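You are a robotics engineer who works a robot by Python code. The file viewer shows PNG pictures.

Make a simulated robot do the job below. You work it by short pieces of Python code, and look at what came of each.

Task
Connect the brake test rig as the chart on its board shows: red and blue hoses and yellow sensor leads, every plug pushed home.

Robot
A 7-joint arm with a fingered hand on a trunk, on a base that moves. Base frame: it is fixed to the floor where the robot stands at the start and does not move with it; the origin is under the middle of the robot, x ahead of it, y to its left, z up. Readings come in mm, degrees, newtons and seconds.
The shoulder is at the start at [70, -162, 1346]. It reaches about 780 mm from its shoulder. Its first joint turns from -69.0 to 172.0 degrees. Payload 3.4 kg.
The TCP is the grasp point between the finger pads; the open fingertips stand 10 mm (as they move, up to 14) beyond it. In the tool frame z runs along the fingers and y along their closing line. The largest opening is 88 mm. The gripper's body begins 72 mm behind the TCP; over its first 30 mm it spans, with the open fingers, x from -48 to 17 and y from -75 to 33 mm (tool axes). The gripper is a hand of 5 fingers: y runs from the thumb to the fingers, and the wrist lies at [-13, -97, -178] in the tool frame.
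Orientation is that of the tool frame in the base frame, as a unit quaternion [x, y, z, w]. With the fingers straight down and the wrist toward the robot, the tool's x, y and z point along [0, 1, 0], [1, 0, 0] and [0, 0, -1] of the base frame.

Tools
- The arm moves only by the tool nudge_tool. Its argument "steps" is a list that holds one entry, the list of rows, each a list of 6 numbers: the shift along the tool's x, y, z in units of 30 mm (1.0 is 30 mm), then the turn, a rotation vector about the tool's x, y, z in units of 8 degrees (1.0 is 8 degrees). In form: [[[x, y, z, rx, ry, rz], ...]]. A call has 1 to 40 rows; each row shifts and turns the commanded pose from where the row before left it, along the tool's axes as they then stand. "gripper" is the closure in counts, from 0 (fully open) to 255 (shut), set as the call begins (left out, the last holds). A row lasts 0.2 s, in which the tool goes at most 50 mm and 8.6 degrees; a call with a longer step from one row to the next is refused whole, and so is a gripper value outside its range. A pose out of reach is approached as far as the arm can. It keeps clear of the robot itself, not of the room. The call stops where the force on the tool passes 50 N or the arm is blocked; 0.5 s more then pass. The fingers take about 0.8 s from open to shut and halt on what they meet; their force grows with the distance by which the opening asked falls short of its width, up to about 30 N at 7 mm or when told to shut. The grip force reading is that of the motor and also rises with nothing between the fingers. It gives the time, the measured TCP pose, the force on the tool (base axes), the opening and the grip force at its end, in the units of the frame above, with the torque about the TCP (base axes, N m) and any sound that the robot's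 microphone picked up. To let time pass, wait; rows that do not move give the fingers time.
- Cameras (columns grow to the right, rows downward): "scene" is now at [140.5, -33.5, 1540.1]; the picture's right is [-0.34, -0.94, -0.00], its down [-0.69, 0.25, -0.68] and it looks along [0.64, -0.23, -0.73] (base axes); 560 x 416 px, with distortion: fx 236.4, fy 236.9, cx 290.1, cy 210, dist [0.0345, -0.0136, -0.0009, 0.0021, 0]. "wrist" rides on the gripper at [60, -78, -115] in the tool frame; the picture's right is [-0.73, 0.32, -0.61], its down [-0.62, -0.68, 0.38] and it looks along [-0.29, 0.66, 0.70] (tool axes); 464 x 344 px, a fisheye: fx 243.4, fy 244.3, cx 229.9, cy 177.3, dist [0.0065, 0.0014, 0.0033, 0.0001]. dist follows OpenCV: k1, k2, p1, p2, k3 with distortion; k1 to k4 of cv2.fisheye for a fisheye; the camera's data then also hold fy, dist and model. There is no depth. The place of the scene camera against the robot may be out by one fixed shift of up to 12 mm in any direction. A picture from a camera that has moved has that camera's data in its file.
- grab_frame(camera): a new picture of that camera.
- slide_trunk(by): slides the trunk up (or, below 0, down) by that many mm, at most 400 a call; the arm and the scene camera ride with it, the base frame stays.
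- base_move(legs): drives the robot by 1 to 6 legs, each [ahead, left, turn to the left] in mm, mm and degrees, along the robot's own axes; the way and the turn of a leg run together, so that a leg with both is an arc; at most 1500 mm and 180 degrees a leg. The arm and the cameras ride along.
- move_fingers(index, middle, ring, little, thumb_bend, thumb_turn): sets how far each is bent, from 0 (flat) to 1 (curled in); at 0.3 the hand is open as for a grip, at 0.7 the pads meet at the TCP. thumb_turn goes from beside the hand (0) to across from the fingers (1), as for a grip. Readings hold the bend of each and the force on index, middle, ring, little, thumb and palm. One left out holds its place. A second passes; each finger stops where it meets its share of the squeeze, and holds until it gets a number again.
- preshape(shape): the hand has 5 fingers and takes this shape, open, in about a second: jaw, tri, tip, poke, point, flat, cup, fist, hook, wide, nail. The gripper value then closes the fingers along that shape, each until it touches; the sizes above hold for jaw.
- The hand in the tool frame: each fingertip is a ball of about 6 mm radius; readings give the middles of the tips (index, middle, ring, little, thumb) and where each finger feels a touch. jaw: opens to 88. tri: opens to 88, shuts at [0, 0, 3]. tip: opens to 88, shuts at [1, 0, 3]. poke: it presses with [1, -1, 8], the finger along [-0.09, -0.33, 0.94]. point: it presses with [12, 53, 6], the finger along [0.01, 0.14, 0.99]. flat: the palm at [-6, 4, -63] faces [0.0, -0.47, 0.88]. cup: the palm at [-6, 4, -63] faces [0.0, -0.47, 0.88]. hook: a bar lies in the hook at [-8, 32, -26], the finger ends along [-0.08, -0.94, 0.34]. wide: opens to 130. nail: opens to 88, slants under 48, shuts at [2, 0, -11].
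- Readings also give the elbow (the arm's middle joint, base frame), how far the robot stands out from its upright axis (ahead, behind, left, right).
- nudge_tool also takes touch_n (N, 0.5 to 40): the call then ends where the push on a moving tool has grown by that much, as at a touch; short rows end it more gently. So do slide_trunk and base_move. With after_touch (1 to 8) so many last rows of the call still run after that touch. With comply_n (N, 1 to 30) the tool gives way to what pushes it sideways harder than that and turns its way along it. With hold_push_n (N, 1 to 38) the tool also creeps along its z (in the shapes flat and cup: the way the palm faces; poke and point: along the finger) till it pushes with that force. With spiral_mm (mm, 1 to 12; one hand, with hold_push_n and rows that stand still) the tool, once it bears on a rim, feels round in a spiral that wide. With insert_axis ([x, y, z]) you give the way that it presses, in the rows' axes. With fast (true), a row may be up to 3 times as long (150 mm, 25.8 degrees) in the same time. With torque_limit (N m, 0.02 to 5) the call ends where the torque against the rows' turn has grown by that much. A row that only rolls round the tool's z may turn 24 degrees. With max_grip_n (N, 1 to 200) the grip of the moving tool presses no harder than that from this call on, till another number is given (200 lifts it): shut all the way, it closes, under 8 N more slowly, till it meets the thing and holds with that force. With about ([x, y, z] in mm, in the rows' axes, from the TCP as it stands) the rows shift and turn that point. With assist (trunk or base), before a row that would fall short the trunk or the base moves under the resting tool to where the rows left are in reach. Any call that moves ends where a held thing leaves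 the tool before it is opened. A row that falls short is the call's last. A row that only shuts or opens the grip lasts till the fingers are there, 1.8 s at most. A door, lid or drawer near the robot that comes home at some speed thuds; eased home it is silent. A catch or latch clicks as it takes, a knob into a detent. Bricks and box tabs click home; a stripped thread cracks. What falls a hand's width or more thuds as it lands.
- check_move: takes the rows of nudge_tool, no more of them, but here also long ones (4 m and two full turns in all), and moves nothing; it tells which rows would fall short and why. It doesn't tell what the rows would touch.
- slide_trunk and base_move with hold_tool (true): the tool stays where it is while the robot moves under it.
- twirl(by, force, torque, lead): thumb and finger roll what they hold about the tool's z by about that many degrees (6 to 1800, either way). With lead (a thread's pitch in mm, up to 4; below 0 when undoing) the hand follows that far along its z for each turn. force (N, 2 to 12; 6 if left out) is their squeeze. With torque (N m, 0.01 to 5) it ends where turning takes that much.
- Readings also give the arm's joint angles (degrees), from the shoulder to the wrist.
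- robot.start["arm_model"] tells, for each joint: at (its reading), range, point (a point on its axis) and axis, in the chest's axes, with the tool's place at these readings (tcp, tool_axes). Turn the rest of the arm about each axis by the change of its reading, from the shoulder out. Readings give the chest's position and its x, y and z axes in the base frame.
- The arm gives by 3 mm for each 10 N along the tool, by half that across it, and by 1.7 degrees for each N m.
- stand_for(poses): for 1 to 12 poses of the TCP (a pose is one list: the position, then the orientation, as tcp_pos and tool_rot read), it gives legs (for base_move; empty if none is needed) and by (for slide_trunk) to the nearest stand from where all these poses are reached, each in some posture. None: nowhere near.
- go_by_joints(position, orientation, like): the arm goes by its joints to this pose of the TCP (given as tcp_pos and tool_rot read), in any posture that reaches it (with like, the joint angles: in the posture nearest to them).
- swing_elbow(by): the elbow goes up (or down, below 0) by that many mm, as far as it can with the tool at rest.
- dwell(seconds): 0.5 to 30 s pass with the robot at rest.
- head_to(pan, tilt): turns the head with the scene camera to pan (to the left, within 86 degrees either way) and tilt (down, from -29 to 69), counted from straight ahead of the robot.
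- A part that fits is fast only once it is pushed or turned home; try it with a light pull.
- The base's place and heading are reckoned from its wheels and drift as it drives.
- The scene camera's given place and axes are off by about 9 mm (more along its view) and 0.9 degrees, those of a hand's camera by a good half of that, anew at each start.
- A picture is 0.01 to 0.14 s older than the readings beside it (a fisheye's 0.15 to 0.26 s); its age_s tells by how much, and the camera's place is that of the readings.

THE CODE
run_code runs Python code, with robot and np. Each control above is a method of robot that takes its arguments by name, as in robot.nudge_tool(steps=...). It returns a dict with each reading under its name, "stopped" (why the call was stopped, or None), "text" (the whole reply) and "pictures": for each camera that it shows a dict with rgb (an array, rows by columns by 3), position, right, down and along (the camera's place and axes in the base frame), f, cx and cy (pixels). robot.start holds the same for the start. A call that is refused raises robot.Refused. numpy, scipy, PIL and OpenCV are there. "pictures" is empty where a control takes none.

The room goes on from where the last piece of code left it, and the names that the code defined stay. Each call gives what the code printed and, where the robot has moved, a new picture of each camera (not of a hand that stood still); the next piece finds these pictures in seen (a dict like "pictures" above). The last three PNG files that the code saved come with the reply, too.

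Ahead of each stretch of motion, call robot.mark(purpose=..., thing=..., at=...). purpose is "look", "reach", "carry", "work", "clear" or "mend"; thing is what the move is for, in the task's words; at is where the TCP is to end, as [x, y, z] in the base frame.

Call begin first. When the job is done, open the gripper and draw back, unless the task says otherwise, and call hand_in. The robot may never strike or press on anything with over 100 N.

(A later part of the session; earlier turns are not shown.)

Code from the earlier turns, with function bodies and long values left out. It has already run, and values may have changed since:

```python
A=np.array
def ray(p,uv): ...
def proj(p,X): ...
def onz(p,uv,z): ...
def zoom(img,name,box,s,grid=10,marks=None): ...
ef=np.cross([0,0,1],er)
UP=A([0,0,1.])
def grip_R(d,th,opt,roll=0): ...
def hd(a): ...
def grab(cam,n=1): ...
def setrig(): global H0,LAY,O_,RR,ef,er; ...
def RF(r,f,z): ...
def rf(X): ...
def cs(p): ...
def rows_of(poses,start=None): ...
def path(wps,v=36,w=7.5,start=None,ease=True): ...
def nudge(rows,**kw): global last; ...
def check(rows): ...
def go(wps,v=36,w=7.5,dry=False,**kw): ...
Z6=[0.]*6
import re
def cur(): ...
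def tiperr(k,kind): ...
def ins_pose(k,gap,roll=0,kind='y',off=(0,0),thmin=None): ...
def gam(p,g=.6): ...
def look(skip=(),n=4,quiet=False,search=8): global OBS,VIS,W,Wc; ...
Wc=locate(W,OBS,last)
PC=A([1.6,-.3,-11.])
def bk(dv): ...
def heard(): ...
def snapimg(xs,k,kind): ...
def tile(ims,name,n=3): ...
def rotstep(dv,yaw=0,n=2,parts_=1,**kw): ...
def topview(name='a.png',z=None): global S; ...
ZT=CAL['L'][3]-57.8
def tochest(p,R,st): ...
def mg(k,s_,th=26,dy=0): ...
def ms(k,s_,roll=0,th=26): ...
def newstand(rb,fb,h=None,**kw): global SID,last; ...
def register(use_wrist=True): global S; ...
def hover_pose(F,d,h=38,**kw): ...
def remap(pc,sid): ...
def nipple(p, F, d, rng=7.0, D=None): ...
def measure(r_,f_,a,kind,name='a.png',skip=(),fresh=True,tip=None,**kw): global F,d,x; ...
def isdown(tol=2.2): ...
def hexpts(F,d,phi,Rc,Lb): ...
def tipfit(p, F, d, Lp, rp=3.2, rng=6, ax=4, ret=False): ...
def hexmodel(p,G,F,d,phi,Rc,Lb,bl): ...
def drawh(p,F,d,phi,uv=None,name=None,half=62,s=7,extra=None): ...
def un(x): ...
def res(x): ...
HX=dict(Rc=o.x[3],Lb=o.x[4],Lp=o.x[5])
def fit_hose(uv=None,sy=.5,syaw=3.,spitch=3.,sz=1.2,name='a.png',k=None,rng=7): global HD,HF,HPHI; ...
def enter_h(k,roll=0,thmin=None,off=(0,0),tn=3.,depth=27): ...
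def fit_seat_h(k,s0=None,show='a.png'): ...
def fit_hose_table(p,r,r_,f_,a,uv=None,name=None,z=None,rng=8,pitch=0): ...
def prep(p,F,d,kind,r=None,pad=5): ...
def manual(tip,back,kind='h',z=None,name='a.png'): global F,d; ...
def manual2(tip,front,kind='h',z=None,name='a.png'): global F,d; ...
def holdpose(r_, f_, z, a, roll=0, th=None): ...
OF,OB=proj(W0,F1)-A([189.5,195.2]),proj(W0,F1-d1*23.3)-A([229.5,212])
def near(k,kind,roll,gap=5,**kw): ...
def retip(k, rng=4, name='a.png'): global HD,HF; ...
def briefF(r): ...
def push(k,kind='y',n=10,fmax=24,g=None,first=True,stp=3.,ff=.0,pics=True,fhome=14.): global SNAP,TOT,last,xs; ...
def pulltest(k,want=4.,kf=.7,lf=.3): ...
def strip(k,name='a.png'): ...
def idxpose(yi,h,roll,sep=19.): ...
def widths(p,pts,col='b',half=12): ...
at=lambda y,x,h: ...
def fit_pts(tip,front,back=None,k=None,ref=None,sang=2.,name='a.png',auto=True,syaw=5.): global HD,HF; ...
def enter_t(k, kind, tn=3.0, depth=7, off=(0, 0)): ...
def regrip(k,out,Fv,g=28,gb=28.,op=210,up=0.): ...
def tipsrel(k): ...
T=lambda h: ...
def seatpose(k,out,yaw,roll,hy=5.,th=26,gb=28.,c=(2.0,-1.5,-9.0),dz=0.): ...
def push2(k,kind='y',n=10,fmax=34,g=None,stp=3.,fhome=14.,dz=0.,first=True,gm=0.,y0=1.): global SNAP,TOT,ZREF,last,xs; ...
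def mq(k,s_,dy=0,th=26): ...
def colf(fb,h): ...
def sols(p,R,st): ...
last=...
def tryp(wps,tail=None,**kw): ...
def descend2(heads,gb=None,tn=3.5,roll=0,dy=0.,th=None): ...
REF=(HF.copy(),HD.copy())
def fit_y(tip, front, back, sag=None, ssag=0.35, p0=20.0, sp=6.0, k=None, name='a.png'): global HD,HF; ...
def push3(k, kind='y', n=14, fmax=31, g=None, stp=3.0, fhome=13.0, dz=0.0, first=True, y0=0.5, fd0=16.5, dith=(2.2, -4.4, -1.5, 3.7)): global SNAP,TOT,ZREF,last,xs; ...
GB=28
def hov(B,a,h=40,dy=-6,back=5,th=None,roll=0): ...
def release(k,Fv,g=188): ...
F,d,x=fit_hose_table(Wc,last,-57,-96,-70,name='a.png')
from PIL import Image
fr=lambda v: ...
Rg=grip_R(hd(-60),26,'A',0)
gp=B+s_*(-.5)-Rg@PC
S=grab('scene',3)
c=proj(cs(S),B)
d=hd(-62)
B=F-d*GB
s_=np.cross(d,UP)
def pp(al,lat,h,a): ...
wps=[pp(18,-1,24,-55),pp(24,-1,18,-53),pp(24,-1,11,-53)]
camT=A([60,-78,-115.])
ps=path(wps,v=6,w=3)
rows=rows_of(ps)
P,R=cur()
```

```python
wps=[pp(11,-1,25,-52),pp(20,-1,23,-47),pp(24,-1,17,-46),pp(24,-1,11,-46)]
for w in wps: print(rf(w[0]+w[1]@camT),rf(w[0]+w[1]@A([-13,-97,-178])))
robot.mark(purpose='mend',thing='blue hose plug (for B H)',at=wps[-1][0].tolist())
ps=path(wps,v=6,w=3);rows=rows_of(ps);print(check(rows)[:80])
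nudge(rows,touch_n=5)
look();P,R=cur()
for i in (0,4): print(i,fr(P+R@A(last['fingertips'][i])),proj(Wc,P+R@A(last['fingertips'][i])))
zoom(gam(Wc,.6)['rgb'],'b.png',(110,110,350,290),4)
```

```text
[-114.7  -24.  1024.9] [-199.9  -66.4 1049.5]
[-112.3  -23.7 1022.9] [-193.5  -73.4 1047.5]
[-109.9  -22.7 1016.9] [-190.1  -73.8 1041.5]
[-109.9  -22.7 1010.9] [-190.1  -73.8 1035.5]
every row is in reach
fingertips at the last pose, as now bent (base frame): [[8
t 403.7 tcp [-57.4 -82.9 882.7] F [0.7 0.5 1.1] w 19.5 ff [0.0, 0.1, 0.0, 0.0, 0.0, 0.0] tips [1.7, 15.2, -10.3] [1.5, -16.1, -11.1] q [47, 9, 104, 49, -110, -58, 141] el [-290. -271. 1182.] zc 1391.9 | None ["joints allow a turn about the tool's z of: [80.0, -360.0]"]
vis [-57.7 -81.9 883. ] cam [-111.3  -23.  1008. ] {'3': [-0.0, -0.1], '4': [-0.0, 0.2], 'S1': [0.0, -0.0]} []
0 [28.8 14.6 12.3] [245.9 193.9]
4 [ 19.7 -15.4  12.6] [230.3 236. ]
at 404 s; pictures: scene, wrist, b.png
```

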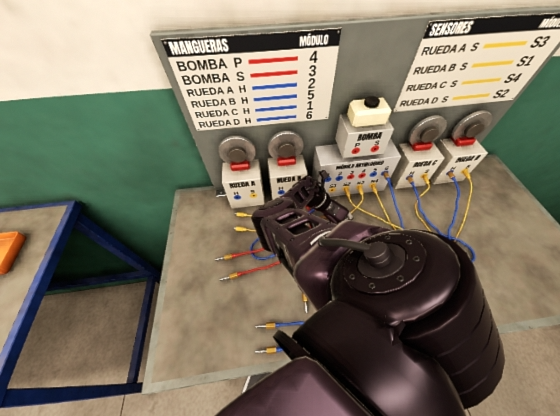

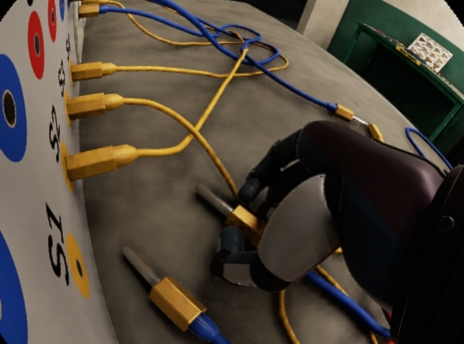

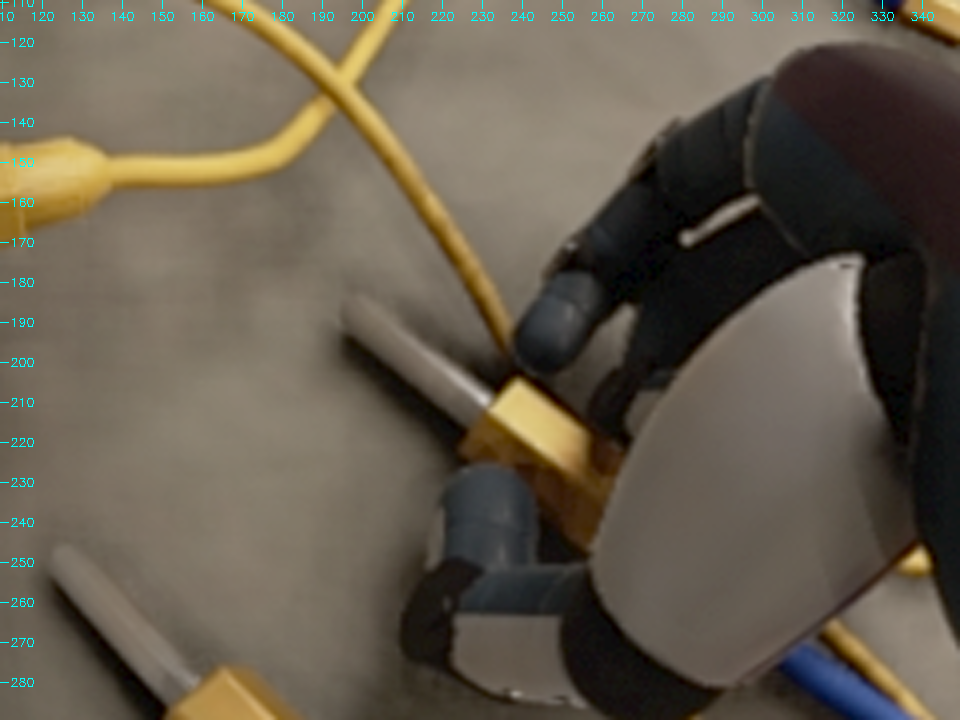

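```python
for uv in[(195,132),(207,147),(216,160),(225,175),(232,187),(236,196)]: print(uv,*[fr(onz(Wc,A(uv,float),ZT+z)) for z in(2.2,8,14,20)])
F0,d0=F,d
manual2((199,187),(232.5,214),name='a.png');print(fr(F));F1,d1=F,d;F,d=F0,d0
zoom(gam(Wc,.5)['rgb'],'b.png',(190,160,290,250),10)
S=grab('scene',3);c=proj(cs(S),B);zoom(gam(cs(S),.8)['rgb'],'c.png',(c[0]-40,c[1]-35,c[0]+50,c[1]+35),10,marks=[c])
```

```text
(195, 132) [93.7 43.6  2.2] [89.7 37.9  8. ] [85.6 32.1 14. ] [81.4 26.3 20. ]
(207, 147) [76.3 37.5  2.2] [73.1 32.2  8. ] [69.8 26.6 14. ] [66.5 21.1 20. ]
(216, 160) [63.3 32.   2.2] [60.7 26.9  8. ] [58.1 21.6 14. ] [55.4 16.4 20. ]
(225, 175) [50.3 25.5  2.2] [48.3 20.7  8. ] [46.3 15.7 14. ] [44.2 10.8 20. ]
(232, 187) [40.8 20.6  2.2] [39.2 16.   8. ] [37.7 11.2 14. ] [36.1  6.5 20. ]
(236, 196) [34.6 16.4  2.2] [33.3 12.   8. ] [32.1  7.5 14. ] [30.8  3.  20. ]
manual [-57.1 -82.8 888.1] heading -64.4 len 26.8
[27.6  0.2  7.3]
at 404 s; pictures: a.png, b.png, c.png
```

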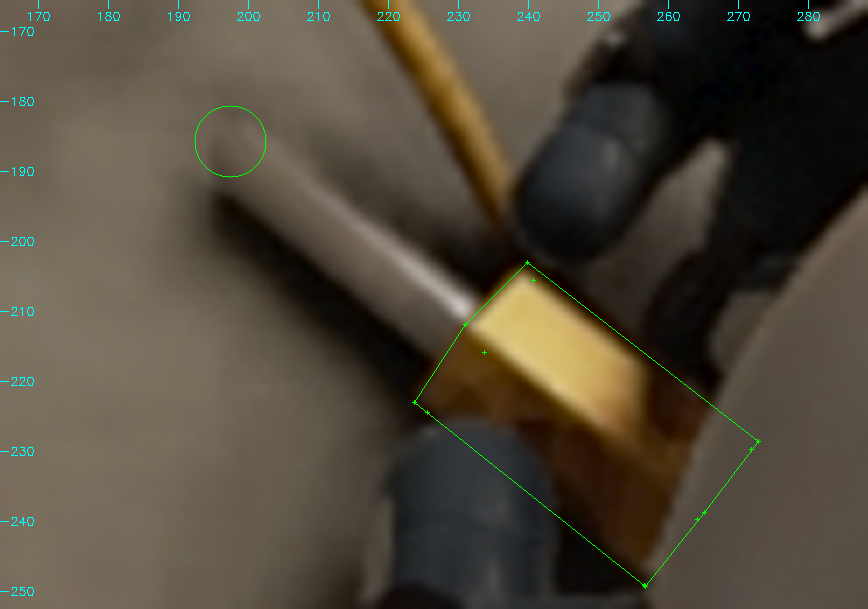

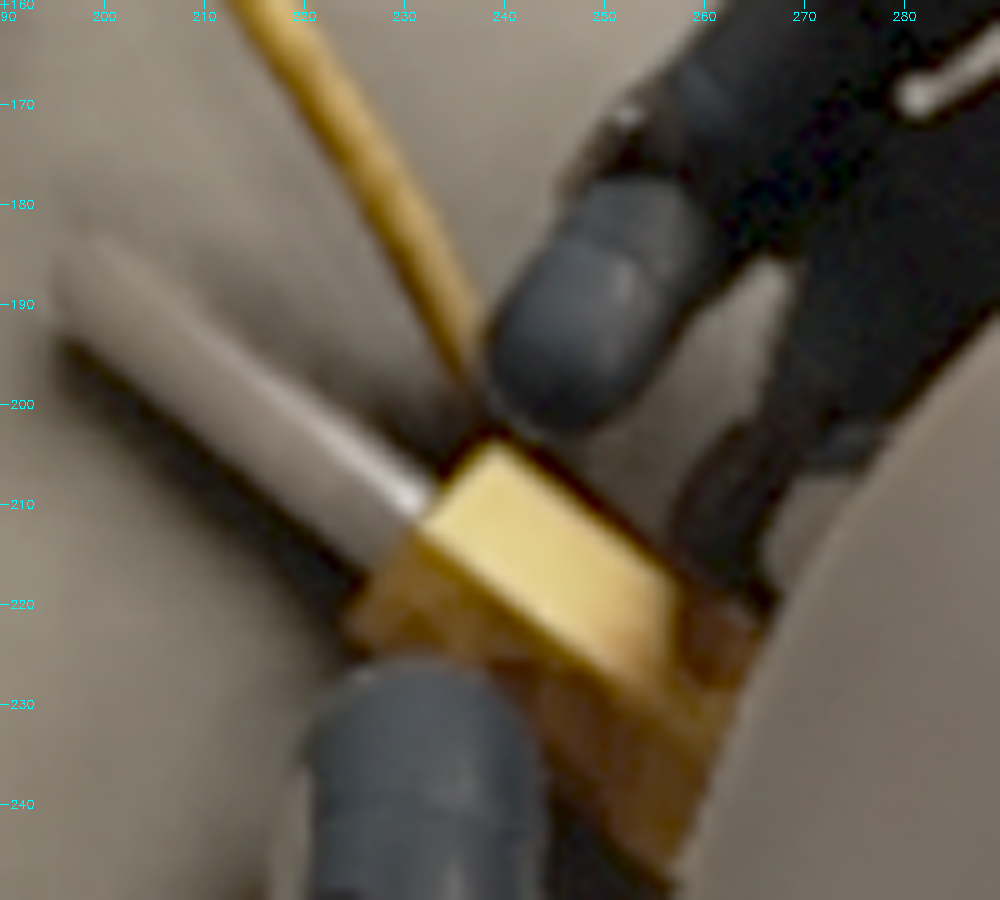

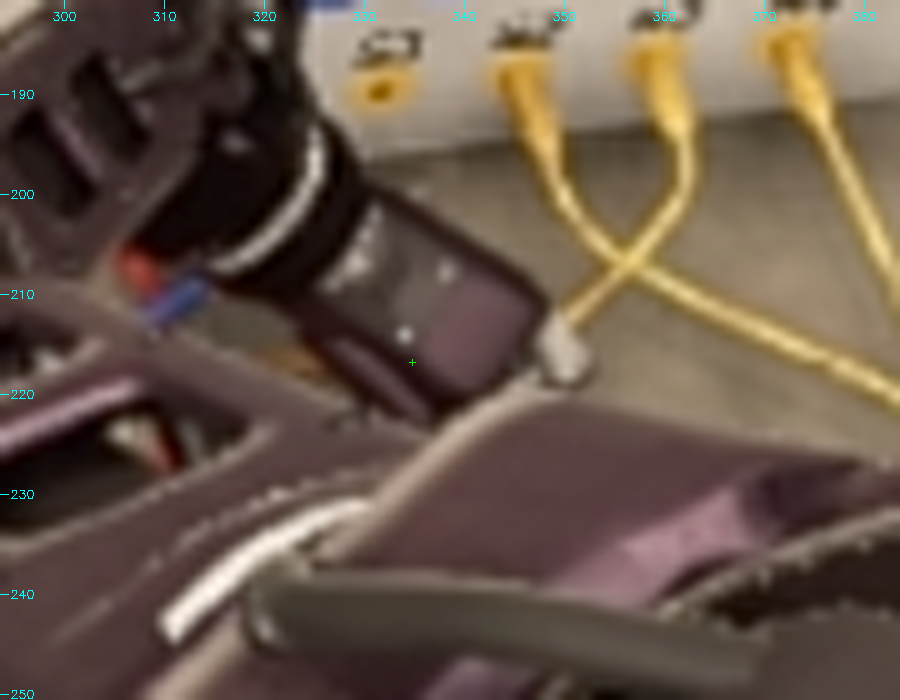

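```python
F=F1;d=hd(-63.5);B=F-d*GB;s_=np.cross(d,UP)
ti=A([1.7,15.4,-10.3])
def pi_(al,lat,h,a,roll=0):
    Rg=grip_R(hd(a),26,'A',roll);return B+d*al+s_*lat+UP*(h-7.3)-Rg@ti,Rg
P,R=cur();print(fr(P+R@ti))
wps=[pi_(26,14.4,10.4,-47),pi_(14,14.4,10.2,-53,-2),pi_(4,14.2,10.2,-58,-3),pi_(0.5,13.2,10.2,-59,-3)]
for w in wps: print(rf(w[0]+w[1]@camT),fr(w[0]+w[1]@A([1.5,-16.1,-11.1])))
robot.mark(purpose='mend',thing='blue hose plug (for B H)',at=wps[-1][0].tolist())
ps=path(wps,v=5,w=2.5);rows=rows_of(ps);print(check(rows)[:80])
nudge(rows,touch_n=6)
look();P,R=cur()
for i in (0,4): print(i,fr(P+R@A(last['fingertips'][i])),proj(Wc,P+R@A(last['fingertips'][i])))
zoom(gam(Wc,.6)['rgb'],'b.png',(110,110,350,290),4)
```

```text
[29.6 14.5 12.3]
[-111.4  -23.8 1010.9] [ 16.5 -15.7  11. ]
[-116.7  -20.1 1007.3] [  7.7 -16.5   9.7]
[-119.5  -18.4 1005.6] [  0.5 -17.1   9.2]
[-121.5  -18.2 1005.6] [ -2.5 -18.2   9.2]
every row is in reach
fingertips at the last pose, as now bent (base frame): [[8
t 406.0 tcp [-77.  -92.1 877.3] F [-1.9 -3.   0.3] w 19.9 ff [0.0, 0.0, 0.0, 0.1, 0.0, 0.0] tips [1.7, 15.2, -10.3] [1.5, -16.1, -11.1] q [46, 15, 102, 32, -112, -73, 159] el [-257. -257. 1185.] zc 1393.4 | stopped in row 8: the force on the tool changed by as much as was asked; the commanded pose now lies on the row's line, as far along as the tool got ["joints allow a turn about the tool's z of: [20.0, -160.0]", "stopped in row 8: the force on the tool changed by as much as was asked; the commanded pose now lies on the row's line, as far along as the tool got"]
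vis [-77.8 -91.7 878.2] cam [-120.9  -19.5 1000.3] {'S1': [0.0, -0.0]} []
0 [ 3.9 13.8  8. ] [245.9 193.9]
4 [  0.2 -17.3   7.3] [230.3 236. ]
at 406 s; pictures: scene, wrist, b.png
```

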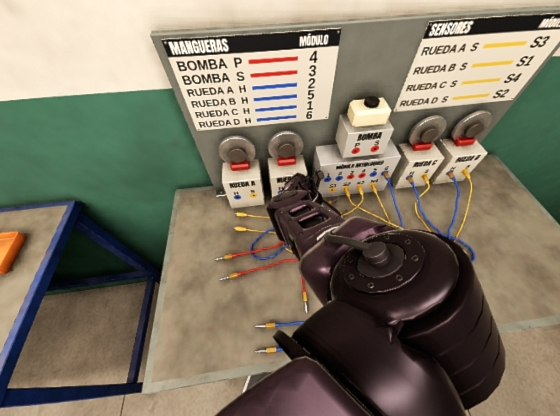

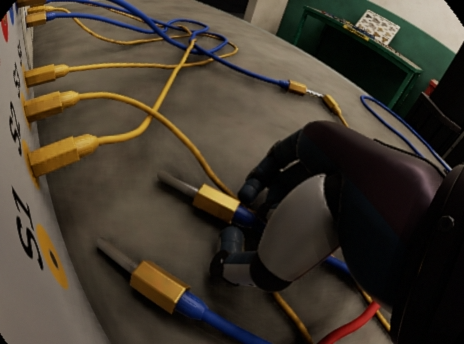

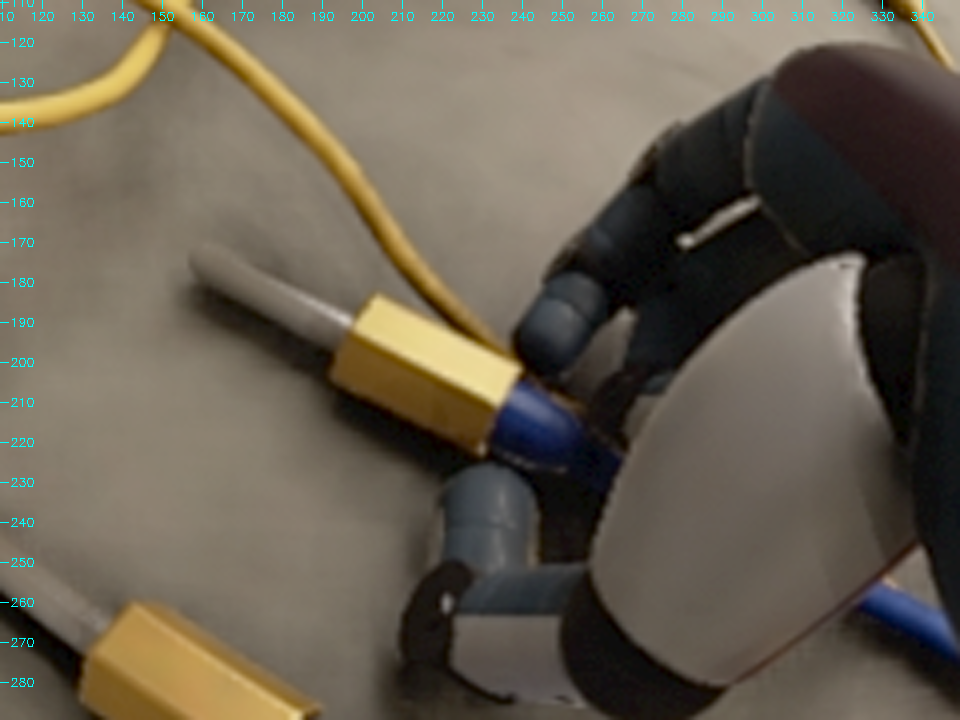

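```python
manual2((162,175),(197.5,193),name=None);print(fr(F))
B=F-hd(-63)*GB;d=hd(-63);s_=np.cross(d,UP)
p1=pi_(.8,13.8,9.6,-55,-2.5);print(rf(p1[0]+p1[1]@camT))
robot.mark(purpose='reach',thing='blue hose plug (for B H)',at=p1[0].tolist())
go([p1],v=2.5,w=2)
look(quiet=True);P,R=cur()
for i in (0,4): print(i,fr(P+R@A(last['fingertips'][i])))
```

```text
manual [-57.5 -80.3 888.1] heading -61.0 len 24.6
[28.9 -2.4  7.3]
[-126.6  -20.5 1005.9]
t 407.0 tcp [-81.7 -92.2 881.7] F [ 0.2  0.2 -0.8] w 20.5 ff [0.0, 0.1, 0.0, 0.0, 0.0, 0.0] tips [1.7, 15.2, -10.3] [1.5, -16.1, -11.1] q [47, 12, 102, 36, -112, -71, 155] el [-271. -262. 1185.] zc 1392.8 | None ["joints allow a turn about the tool's z of: [30.0, -360.0]"]
0 [ 1.6 14.5 11.6]
4 [ -3.2 -16.4  10.6]
at 407 s; pictures: scene, wrist
```

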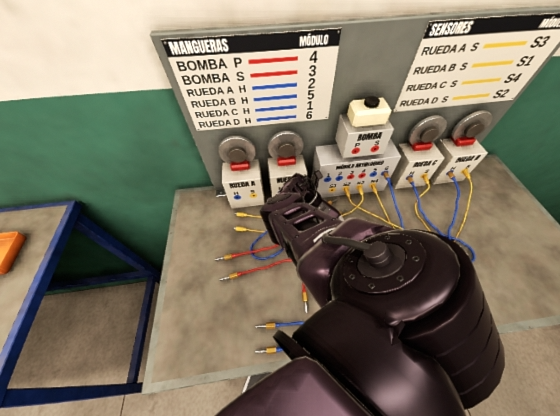

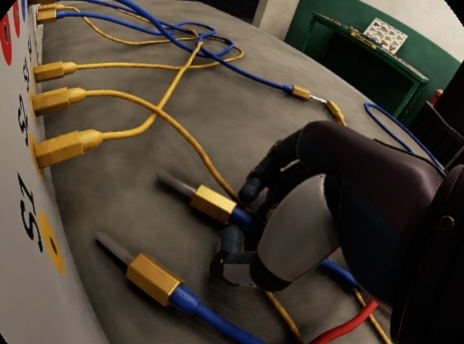

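```python
zoom(gam(Wc,.5)['rgb'],'b.png',(190,160,290,250),10)
```

```text
at 407 s; pictures: b.png
```

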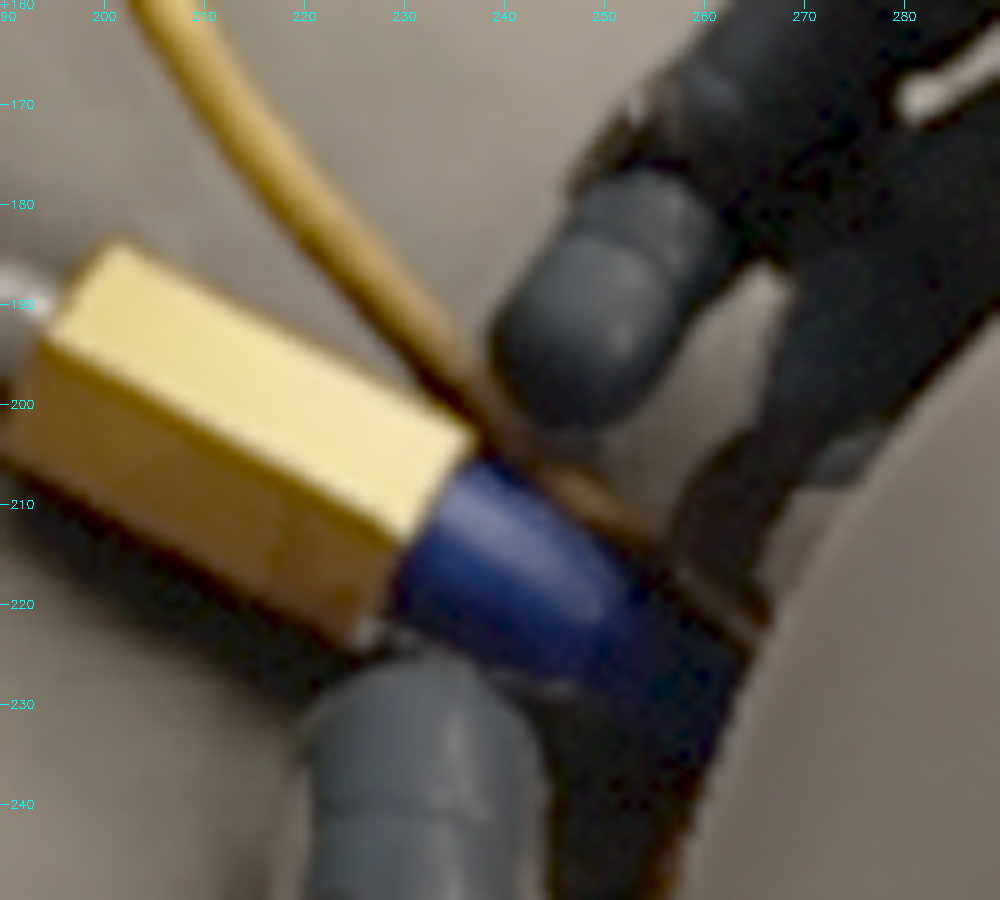

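```python
nudge([Z6,bk(s_*.8-d*.8-UP*.6),bk(s_*.8-UP*.8),Z6,Z6,Z6],gripper=255,max_grip_n=15)
look();P,R=cur()
for i in (0,4): print(i,fr(P+R@A(last['fingertips'][i])))
zoom(gam(Wc,.5)['rgb'],'b.png',(140,150,290,260),7)
```

```text
t 409.9 tcp [-81.4 -93.9 879.1] F [1.2 0.9 1.7] w 0.7 ff [14.2, 0.0, 0.1, 0.1, 15.5, 0.1] tips [2.3, 4.1, -10.2] [2.6, -13.2, -11.9] q [46, 12, 102, 36, -112, -71, 155] el [-269. -263. 1183.] zc 1392.8 | None ['mean force: [0.51, -0.4, 1.28]', 'touch: [[3.7, 0.2, -8.4], -, -, -, [4.6, -8.7, -9.2]]', "joints allow a turn about the tool's z of: [30.0, -160.0]"]
vis [-80.9 -93.5 879.3] cam [-126.8  -21.1 1000.3] {'S1': [0.0, -0.0]} []
0 [-0.8  4.9  8.9]
4 [ -3.6 -12.2   9.6]
at 410 s; pictures: scene, wrist, b.png
```

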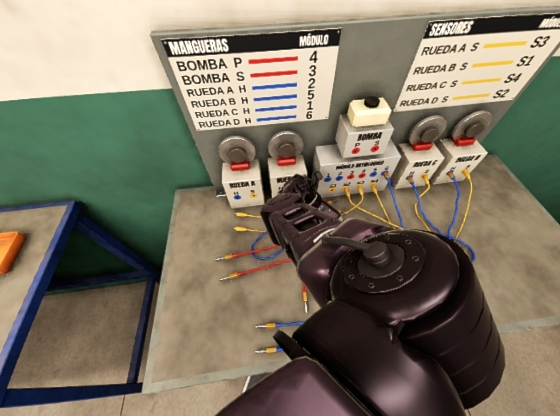

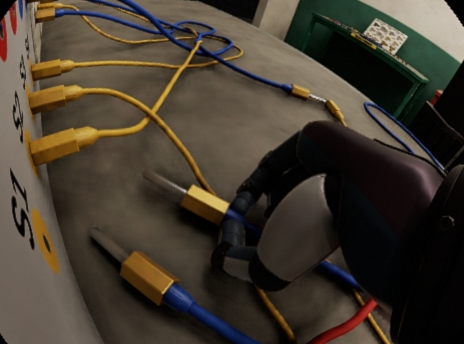

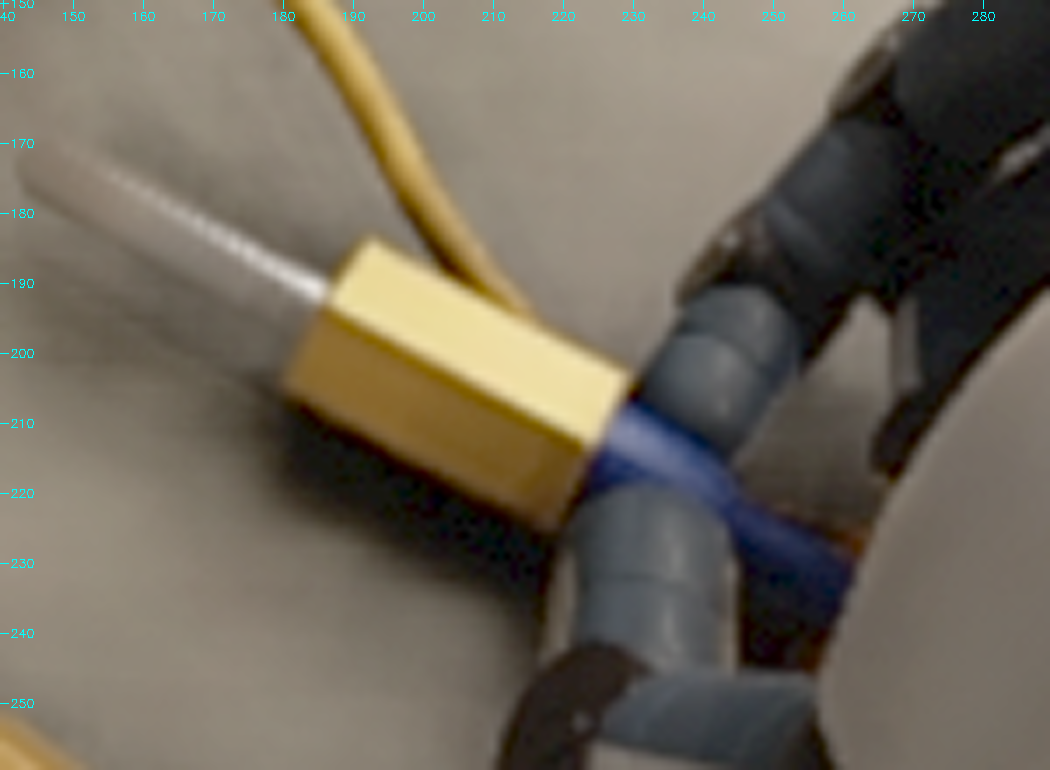

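```python
def findr(o,nm,dep=0):
    if isinstance(o,dict) and 'fingertips' in o and 'time_s' in o: print(nm,o['time_s'],o['width'],o['fingertips'][0],o['fingertips'][4],o['grasp_force'],re.search(r'touch: (.*)',o['text']).group(1) if 'touch:' in o['text'] else '')
    elif dep<2 and isinstance(o,(list,tuple)) and len(o)<200:
        for i,x_ in enumerate(o): findr(x_,nm+'[%d]'%i,dep+1)
for k_,v_ in list(globals().items()):
    if not k_.startswith('_'): findr(v_,k_)
print(REF,HX,OF,OB)
HF,HD=REF
fit_pts((147,174),(184.5,195),(224.5,215),sang=8,auto=False)
P,R=cur();print(fr(P+R@HF),fr(P+R@(HF-HD*30)),fr(P+R@(HF+HD*31)))
```

```text
r 21.2 85.9 [0.3, 47.5, 1.9] [0.4, -50.6, 1.1] 0.0 
last 409.9 0.7 [2.3, 4.1, -10.2] [2.6, -13.2, -11.9] 14.6 [[3.7, 0.2, -8.4], -, -, -, [4.6, -8.7, -9.2]]
R3_ 21.2 85.9 [0.3, 47.5, 1.9] [0.4, -50.6, 1.1] 0.0 
R4_ 23.3 30.6 [0.5, 22.2, 3.6] [-0.6, -22.7, 2.2] 0.1 
R5_ 26.5 30.6 [0.5, 22.2, 3.6] [0.1, -23.8, 2.4] 0.1 
R6_ 31.0 30.1 [-0.1, 20.8, 3.8] [1.2, -20.7, 2.1] 0.1 [-, -, -, -, [-4.8, -22.7, 9.7]]
rk 31.0 30.1 [-0.1, 20.8, 3.8] [1.2, -20.7, 2.1] 0.1 [-, -, -, -, [-4.8, -22.7, 9.7]]
last0 181.4 6.5 [3.8, 6.4, -10.5] [2.3, -11.4, -12.4] 7.1 [[5.4, 2.7, -9.8], -, -, -, [3.5, -7.6, -10.1]]
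(array([28.9, -4. ,  1.1]), array([0.9, 0. , 0.4])) {'Rc': np.float64(8.510699246543648), 'Lb': np.float64(24.009127867551808), 'Lp': np.float64(31.339899460771125)} [0.6 0.8] [-0.5 -0.2]
in hand F [29.7 -3.5  3.1] pitch 26.6(+-0.9) yaw 4.4(+-0.6) pinch [  2.5  -5.8 -10.6] fingers [  2.9  -4.2 -11.5] back 30.5 tip [57.7 -1.1 17.1] uv [147. 174.] res [-0.7  0.3  3.1 -0.4 -1.9 -0.8 -1.9 -0.9  0.9  0.5]
[28.4 -6.7  8.4] [-1.5 -4.9  8.8] [59.4 -8.5  8. ]
at 410 s; pictures: a.png
```

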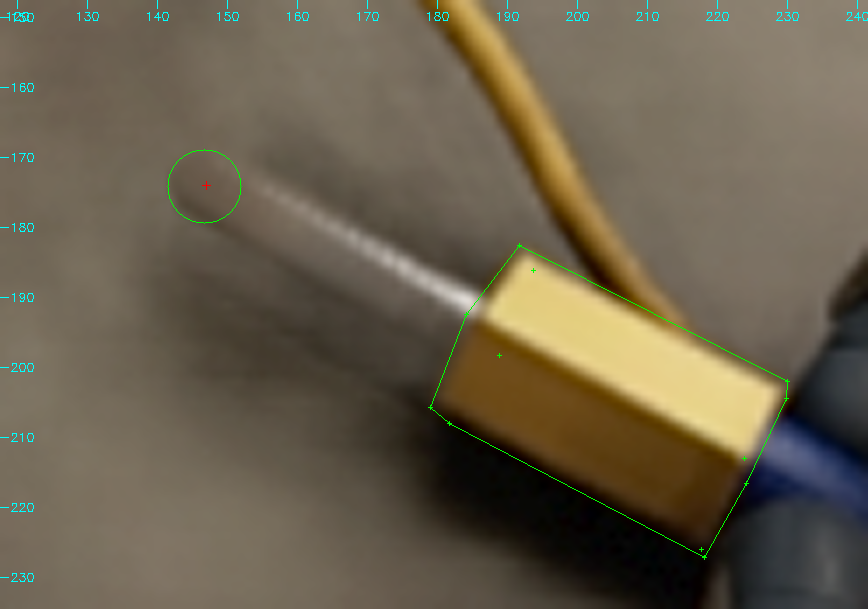

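```python
REF=(HF.copy(),HD.copy());HPHI=0
pt,Rt=ins_pose('BH',16,42,'h')
w1=(cur()[0]+UP*16-ef*6,cur()[1]);w2=holdpose(-100,-112,925,-42,4)
w3=holdpose(-190,-110,945,-12,26)
tryp([w1,w2,w3,(pt-ef*10,Rt),(pt,Rt)],[(pt+ef*50,Rt)],v=20,w=6)
robot.mark(purpose='carry',thing='blue hose plug to B H',at=pt.tolist())
go([w1,w2],v=12,w=4)
look();zoom(gam(Wc,.6)['rgb'],'b.png',(110,110,350,290),4)
```

```text
15 every row is in reach
t 411.8 tcp [ -97.6 -109.3  914.2] F [ 0.7  1.4 -0.4] w 0.2 ff [14.0, 0.0, 0.1, 0.0, 13.7, 0.0] tips [2.8, 2.8, -9.5] [1.1, -12.5, -11.5] q [57, -5, 113, 77, -106, -44, 124] el [-369. -287. 1212.] zc 1392.4 | None ['touch: [[4.0, -0.3, -9.6], -, -, -, [3.3, -8.6, -8.8]]', "joints allow a turn about the tool's z of: [160.0, -360.0]"]
vis [ -97.5 -109.1  914.5] cam [-146.5  -60.9 1045.8] {'3': [-0.0, 0.0], '4': [-0.0, -0.0], '5': [-0.0, 0.0], 'S1': [0.0, -0.0]} []
at 412 s; pictures: scene, wrist, b.png
```

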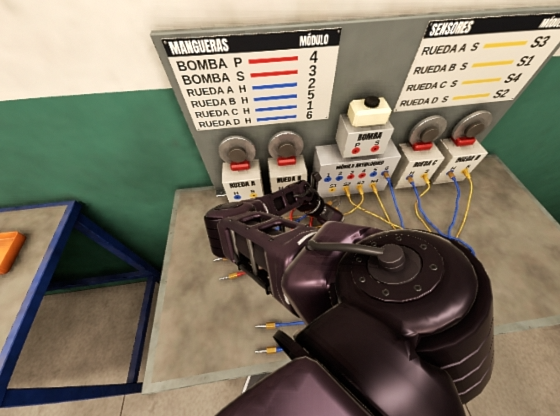

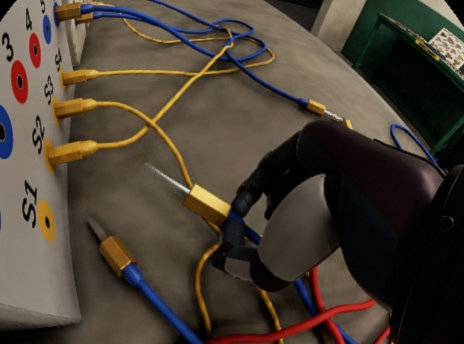

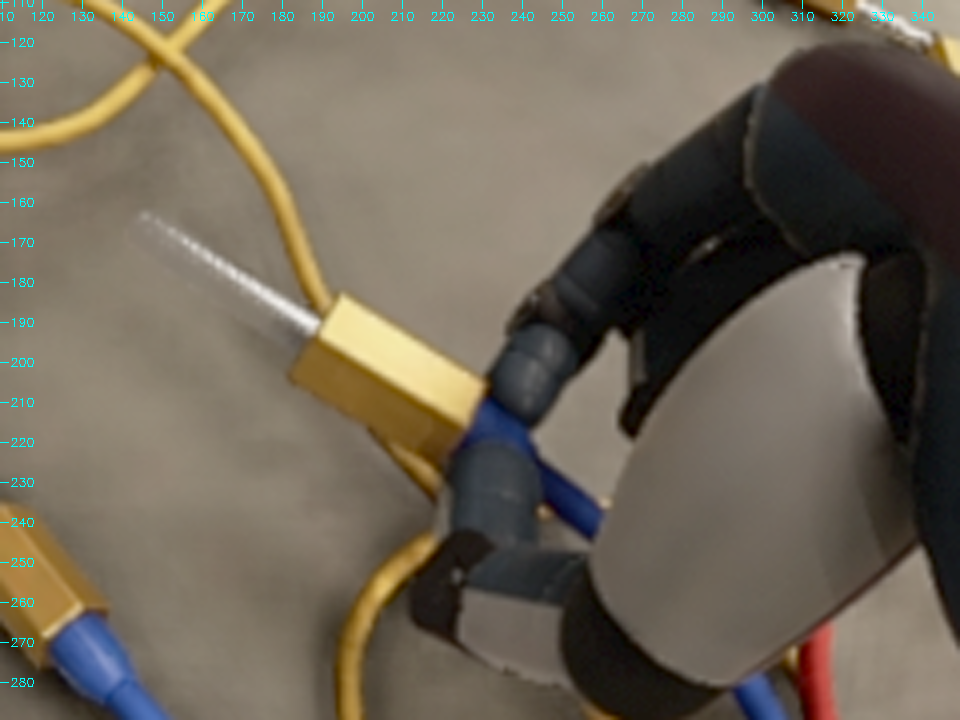

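```python
fit_pts((147,166.5),(186.5,196),(224.5,217),sang=8,auto=False,syaw=8)
fit_hose(uv=A([147,166.5]),syaw=6,spitch=6,name='b.png')
```

```text
in hand F [30.3 -5.4 -1.5] pitch 14.1(+-1.3) yaw 3.0(+-0.9) pinch [ 1.9 -6.9 -8.6] fingers [  2.4  -4.5 -10.9] back 29.3 tip [60.6 -3.7  6.1] uv [147.  166.5] res [-0.7  1.2  2.4 -4.  -0.8  1.3 -2.9 -2.2 -0.2 -1.6]
in hand F [30.5 -3.5  0. ] pitch 15.3(+-0.8) yaw 2.6(+-0.5) pinch [ 1.3 -4.9 -8. ] fingers [  1.9  -4.3 -10.5] back 30.3 tip [60.7 -2.1  8.3] bl -0.03 phi 1 uv [147.  166.5]
at 412 s; pictures: a.png, b.png
```

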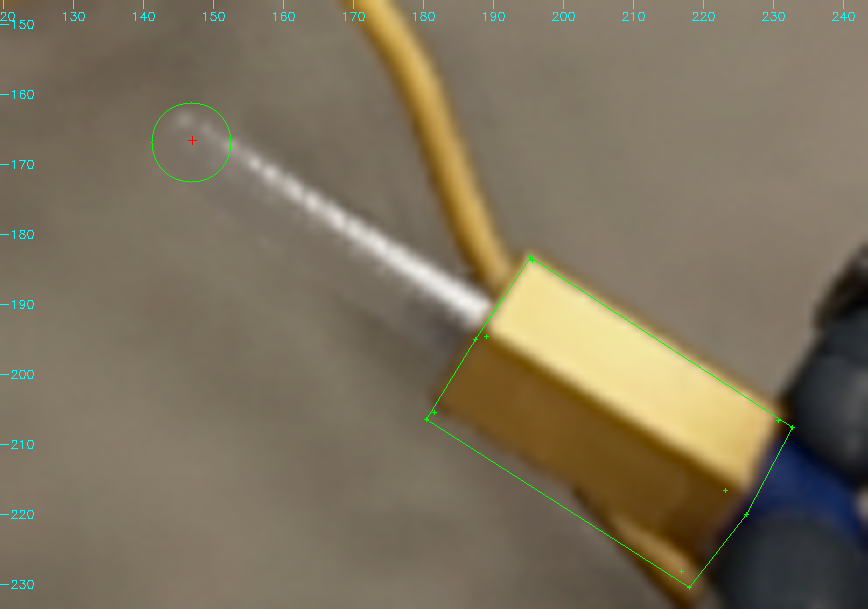

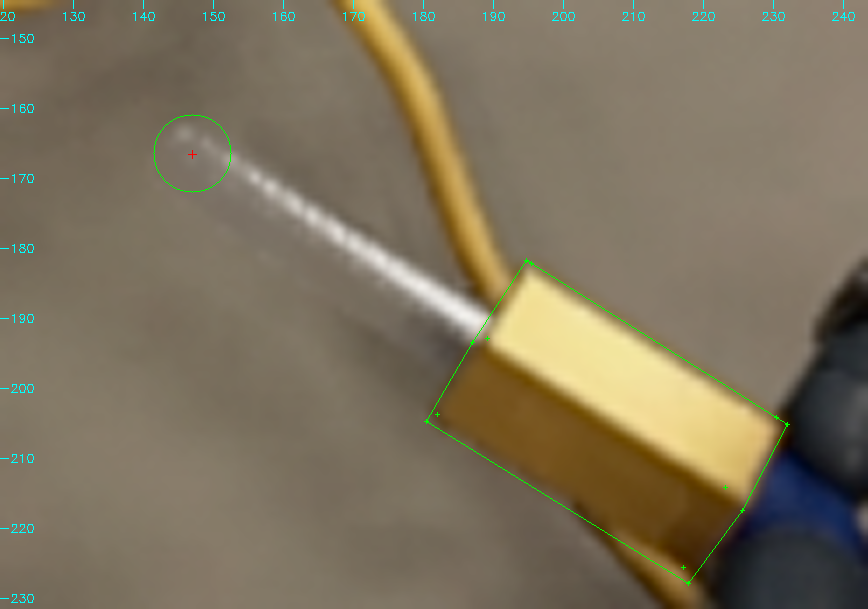

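```python
S=grab('scene',4);Sc=cs(S);print(rf(Sc['position']),{k:LAY[k] for k in('CH','CS','DH','DS','BH','BS')})
a=zoom(gam(Sc,.9)['rgb'],None,(385,100,505,190),8);Image.fromarray(a).save('a.png')
a=zoom(gam(Sc,.9)['rgb'],None,(205,120,325,210),8);Image.fromarray(a).save('b.png')
```

```text
[-294.1 -512.8 1576.1] {'CH': array([202.5,   0. , 939.1]), 'CS': array([257.6,   0. , 939.1]), 'DH': array([352.2,   0. , 939.1]), 'DS': array([407.3,   0. , 939.1]), 'BH': array([-257.6,    0. ,  939.1]), 'BS': array([-202.5,    0. ,  939.1])}
at 412 s; pictures: a.png, b.png
```

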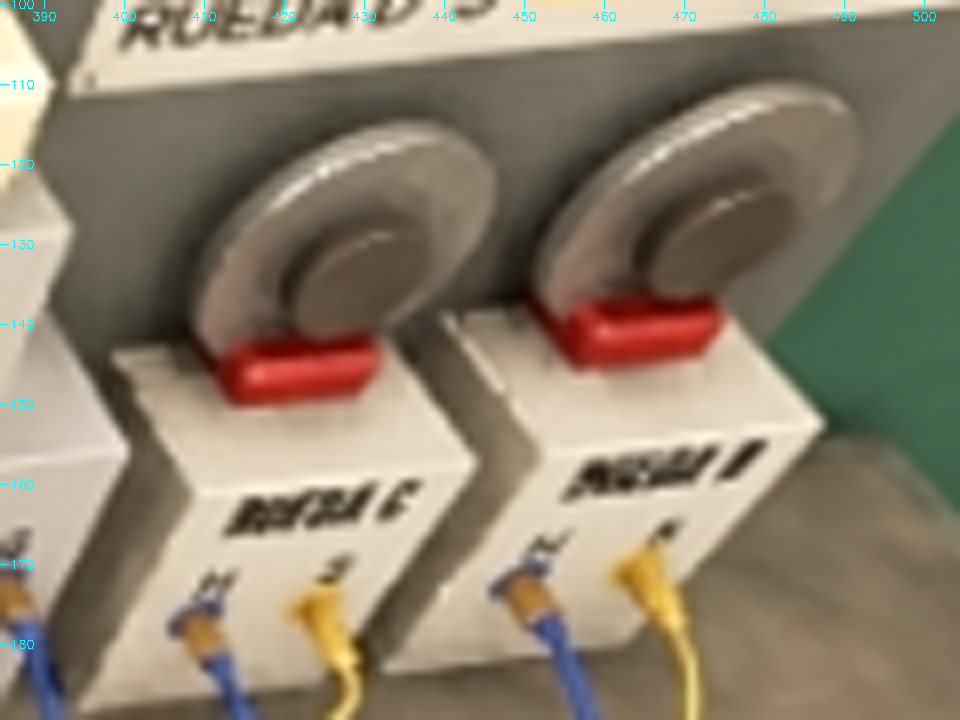

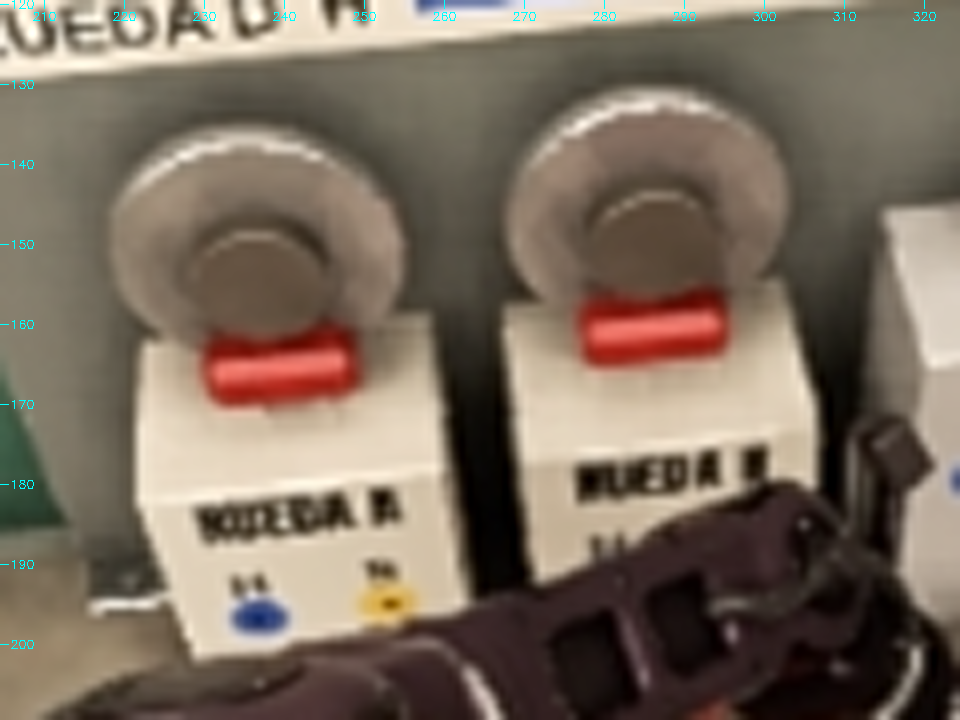

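```python
def onr(p,uv,r_):
    o=rf(p['position']);v=ray(p,A(uv,float))@RR;return o+v*(r_-o[0])/v[0]
for nm,uv,r_ in[('hubC',(429.5,135.5),230),('hubD',(475.3,130.3),380),('calC',(422.5,147),230),('calD',(465.5,142.5),380),('boxC back left',(398.5,143.5),170),('boxC front left',(408.5,161),170),('boxD fl',(452,156),320),('boxD bl',(440,138.5),320)]: print(nm,onr(Sc,uv,r_))
```

```text
hubC [ 230.    44.6 1078.9]
hubD [ 380.    43.4 1081. ]
calC [ 230.    45.3 1032.1]
calD [ 380.    44.7 1031.5]
boxC back left [ 170.    88.4 1019. ]
boxC front left [ 170.     3.6 1017.3]
boxD fl [ 320.     4.9 1016.3]
boxD bl [ 320.    89.6 1020.1]
at 412 s; pictures: none, as the robot has not moved
```

```python
REF=(HF.copy(),HD.copy())
pt,Rt=ins_pose('BH',17,42,'h',thmin=18)
w3=holdpose(-190,-112,942,-14,24,22)
ok=tryp([w3,(pt-ef*10,Rt),(pt,Rt)],[(pt+ef*50,Rt)],v=22,w=6)
robot.mark(purpose='carry',thing='blue hose plug to B H',at=pt.tolist())
if ok:
    go([w3,(pt-ef*10,Rt),(pt,Rt)],v=22,w=6)
    look();zoom(gam(Wc,.6)['rgb'],'b.png',(70,90,310,270),4,marks=[proj(Wc,RF(*LAY['BH']))])
```

```text
12 every row is in reach
t 414.5 tcp [-262.   -77.7  927.8] F [ 0.4 -1.3 -0.4] w 0.0 ff [15.2, 0.0, 0.0, 0.1, 13.7, 0.1] tips [3.8, 2.6, -10.6] [1.5, -12.3, -10.8] q [78, 2, 139, 93, -46, -44, 13] el [-375. -236. 1309.] zc 1392.7 | None ['touch: [[3.6, 0.5, -8.2], -, -, -, [3.3, -8.5, -8.1]]', "joints allow a turn about the tool's z of: [80.0, -180.0]"]
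vis [-262.2  -77.   926.5] cam [-238.9  -60.  1071.9] {'AH': [-0.0, -0.0], 'AS': [0.1, 0.1], 'BH': [-0.1, -0.1], 'BS': [0.1, 0.0]} []
at 415 s; pictures: scene, wrist, b.png
```

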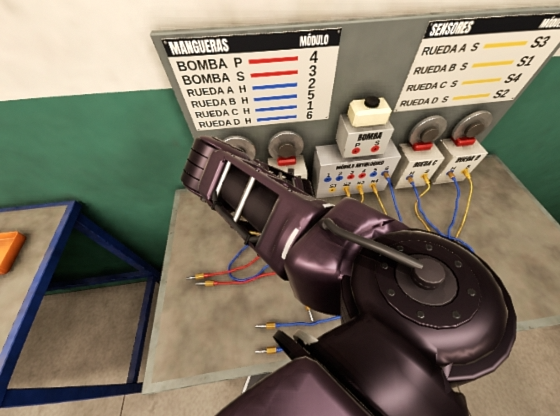

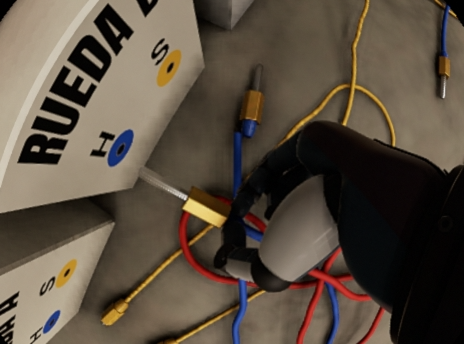

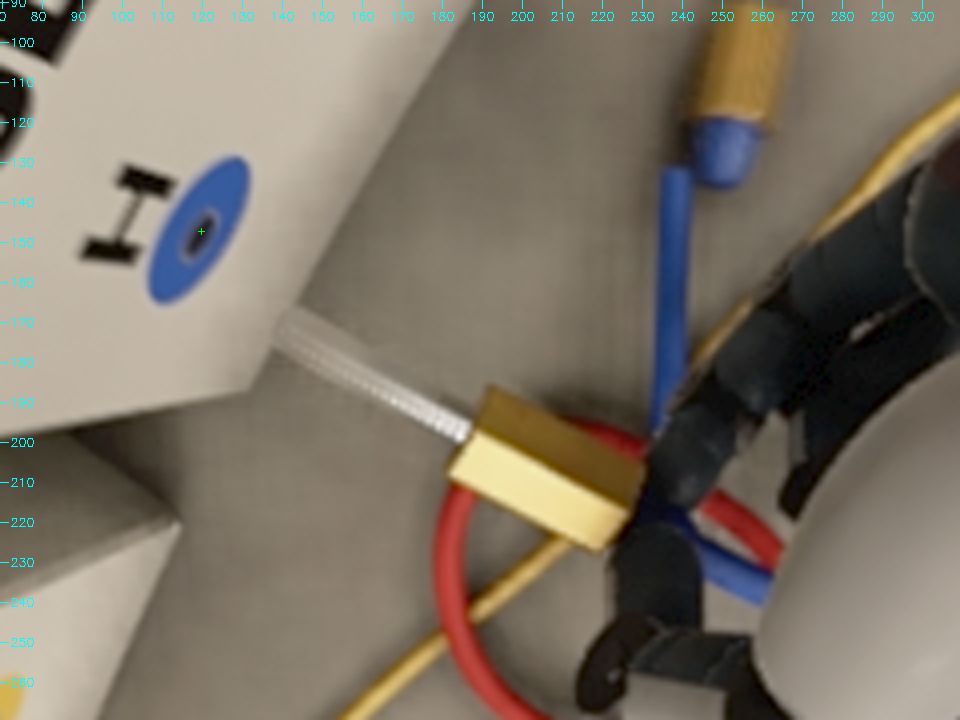

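```python
W1=grab('wrist',1);zoom(gam(W1,.6)['rgb'],'b.png',(205,55,305,205),6)
print(rf(onz(Wc,A([238.,132]),ZT+3.5)),rf(onz(Wc,A([250.,134]),ZT+7.3)),rf(onz(Wc,A([258.,67]),ZT+7.3)),rf(onz(Wc,A([255.,93]),ZT+7.3)))
fit_hose(k='BH');tiperr('BH','h')
topview('c.png')
```

```text
[-207.1  -53.1  884.3] [-204.4  -61.9  888.1] [-152.6  -40.   888.1] [-173.8  -49.   888.1]
in hand F [29.8 -6.1  0. ] pitch 14.4(+-1.4) yaw -2.2(+-0.7) pinch [ 1.7 -5.  -7.2] fingers [  2.6  -4.4 -10.7] back 29.0 tip [60.2 -7.3  7.8] bl 0.01 phi 23 uv [143.4 172.5]
tip-socket [-4.65, -18.11, 2.16] yaw 1.2 pitch 5.7
at 415 s; pictures: b.png, a.png, c.png
```

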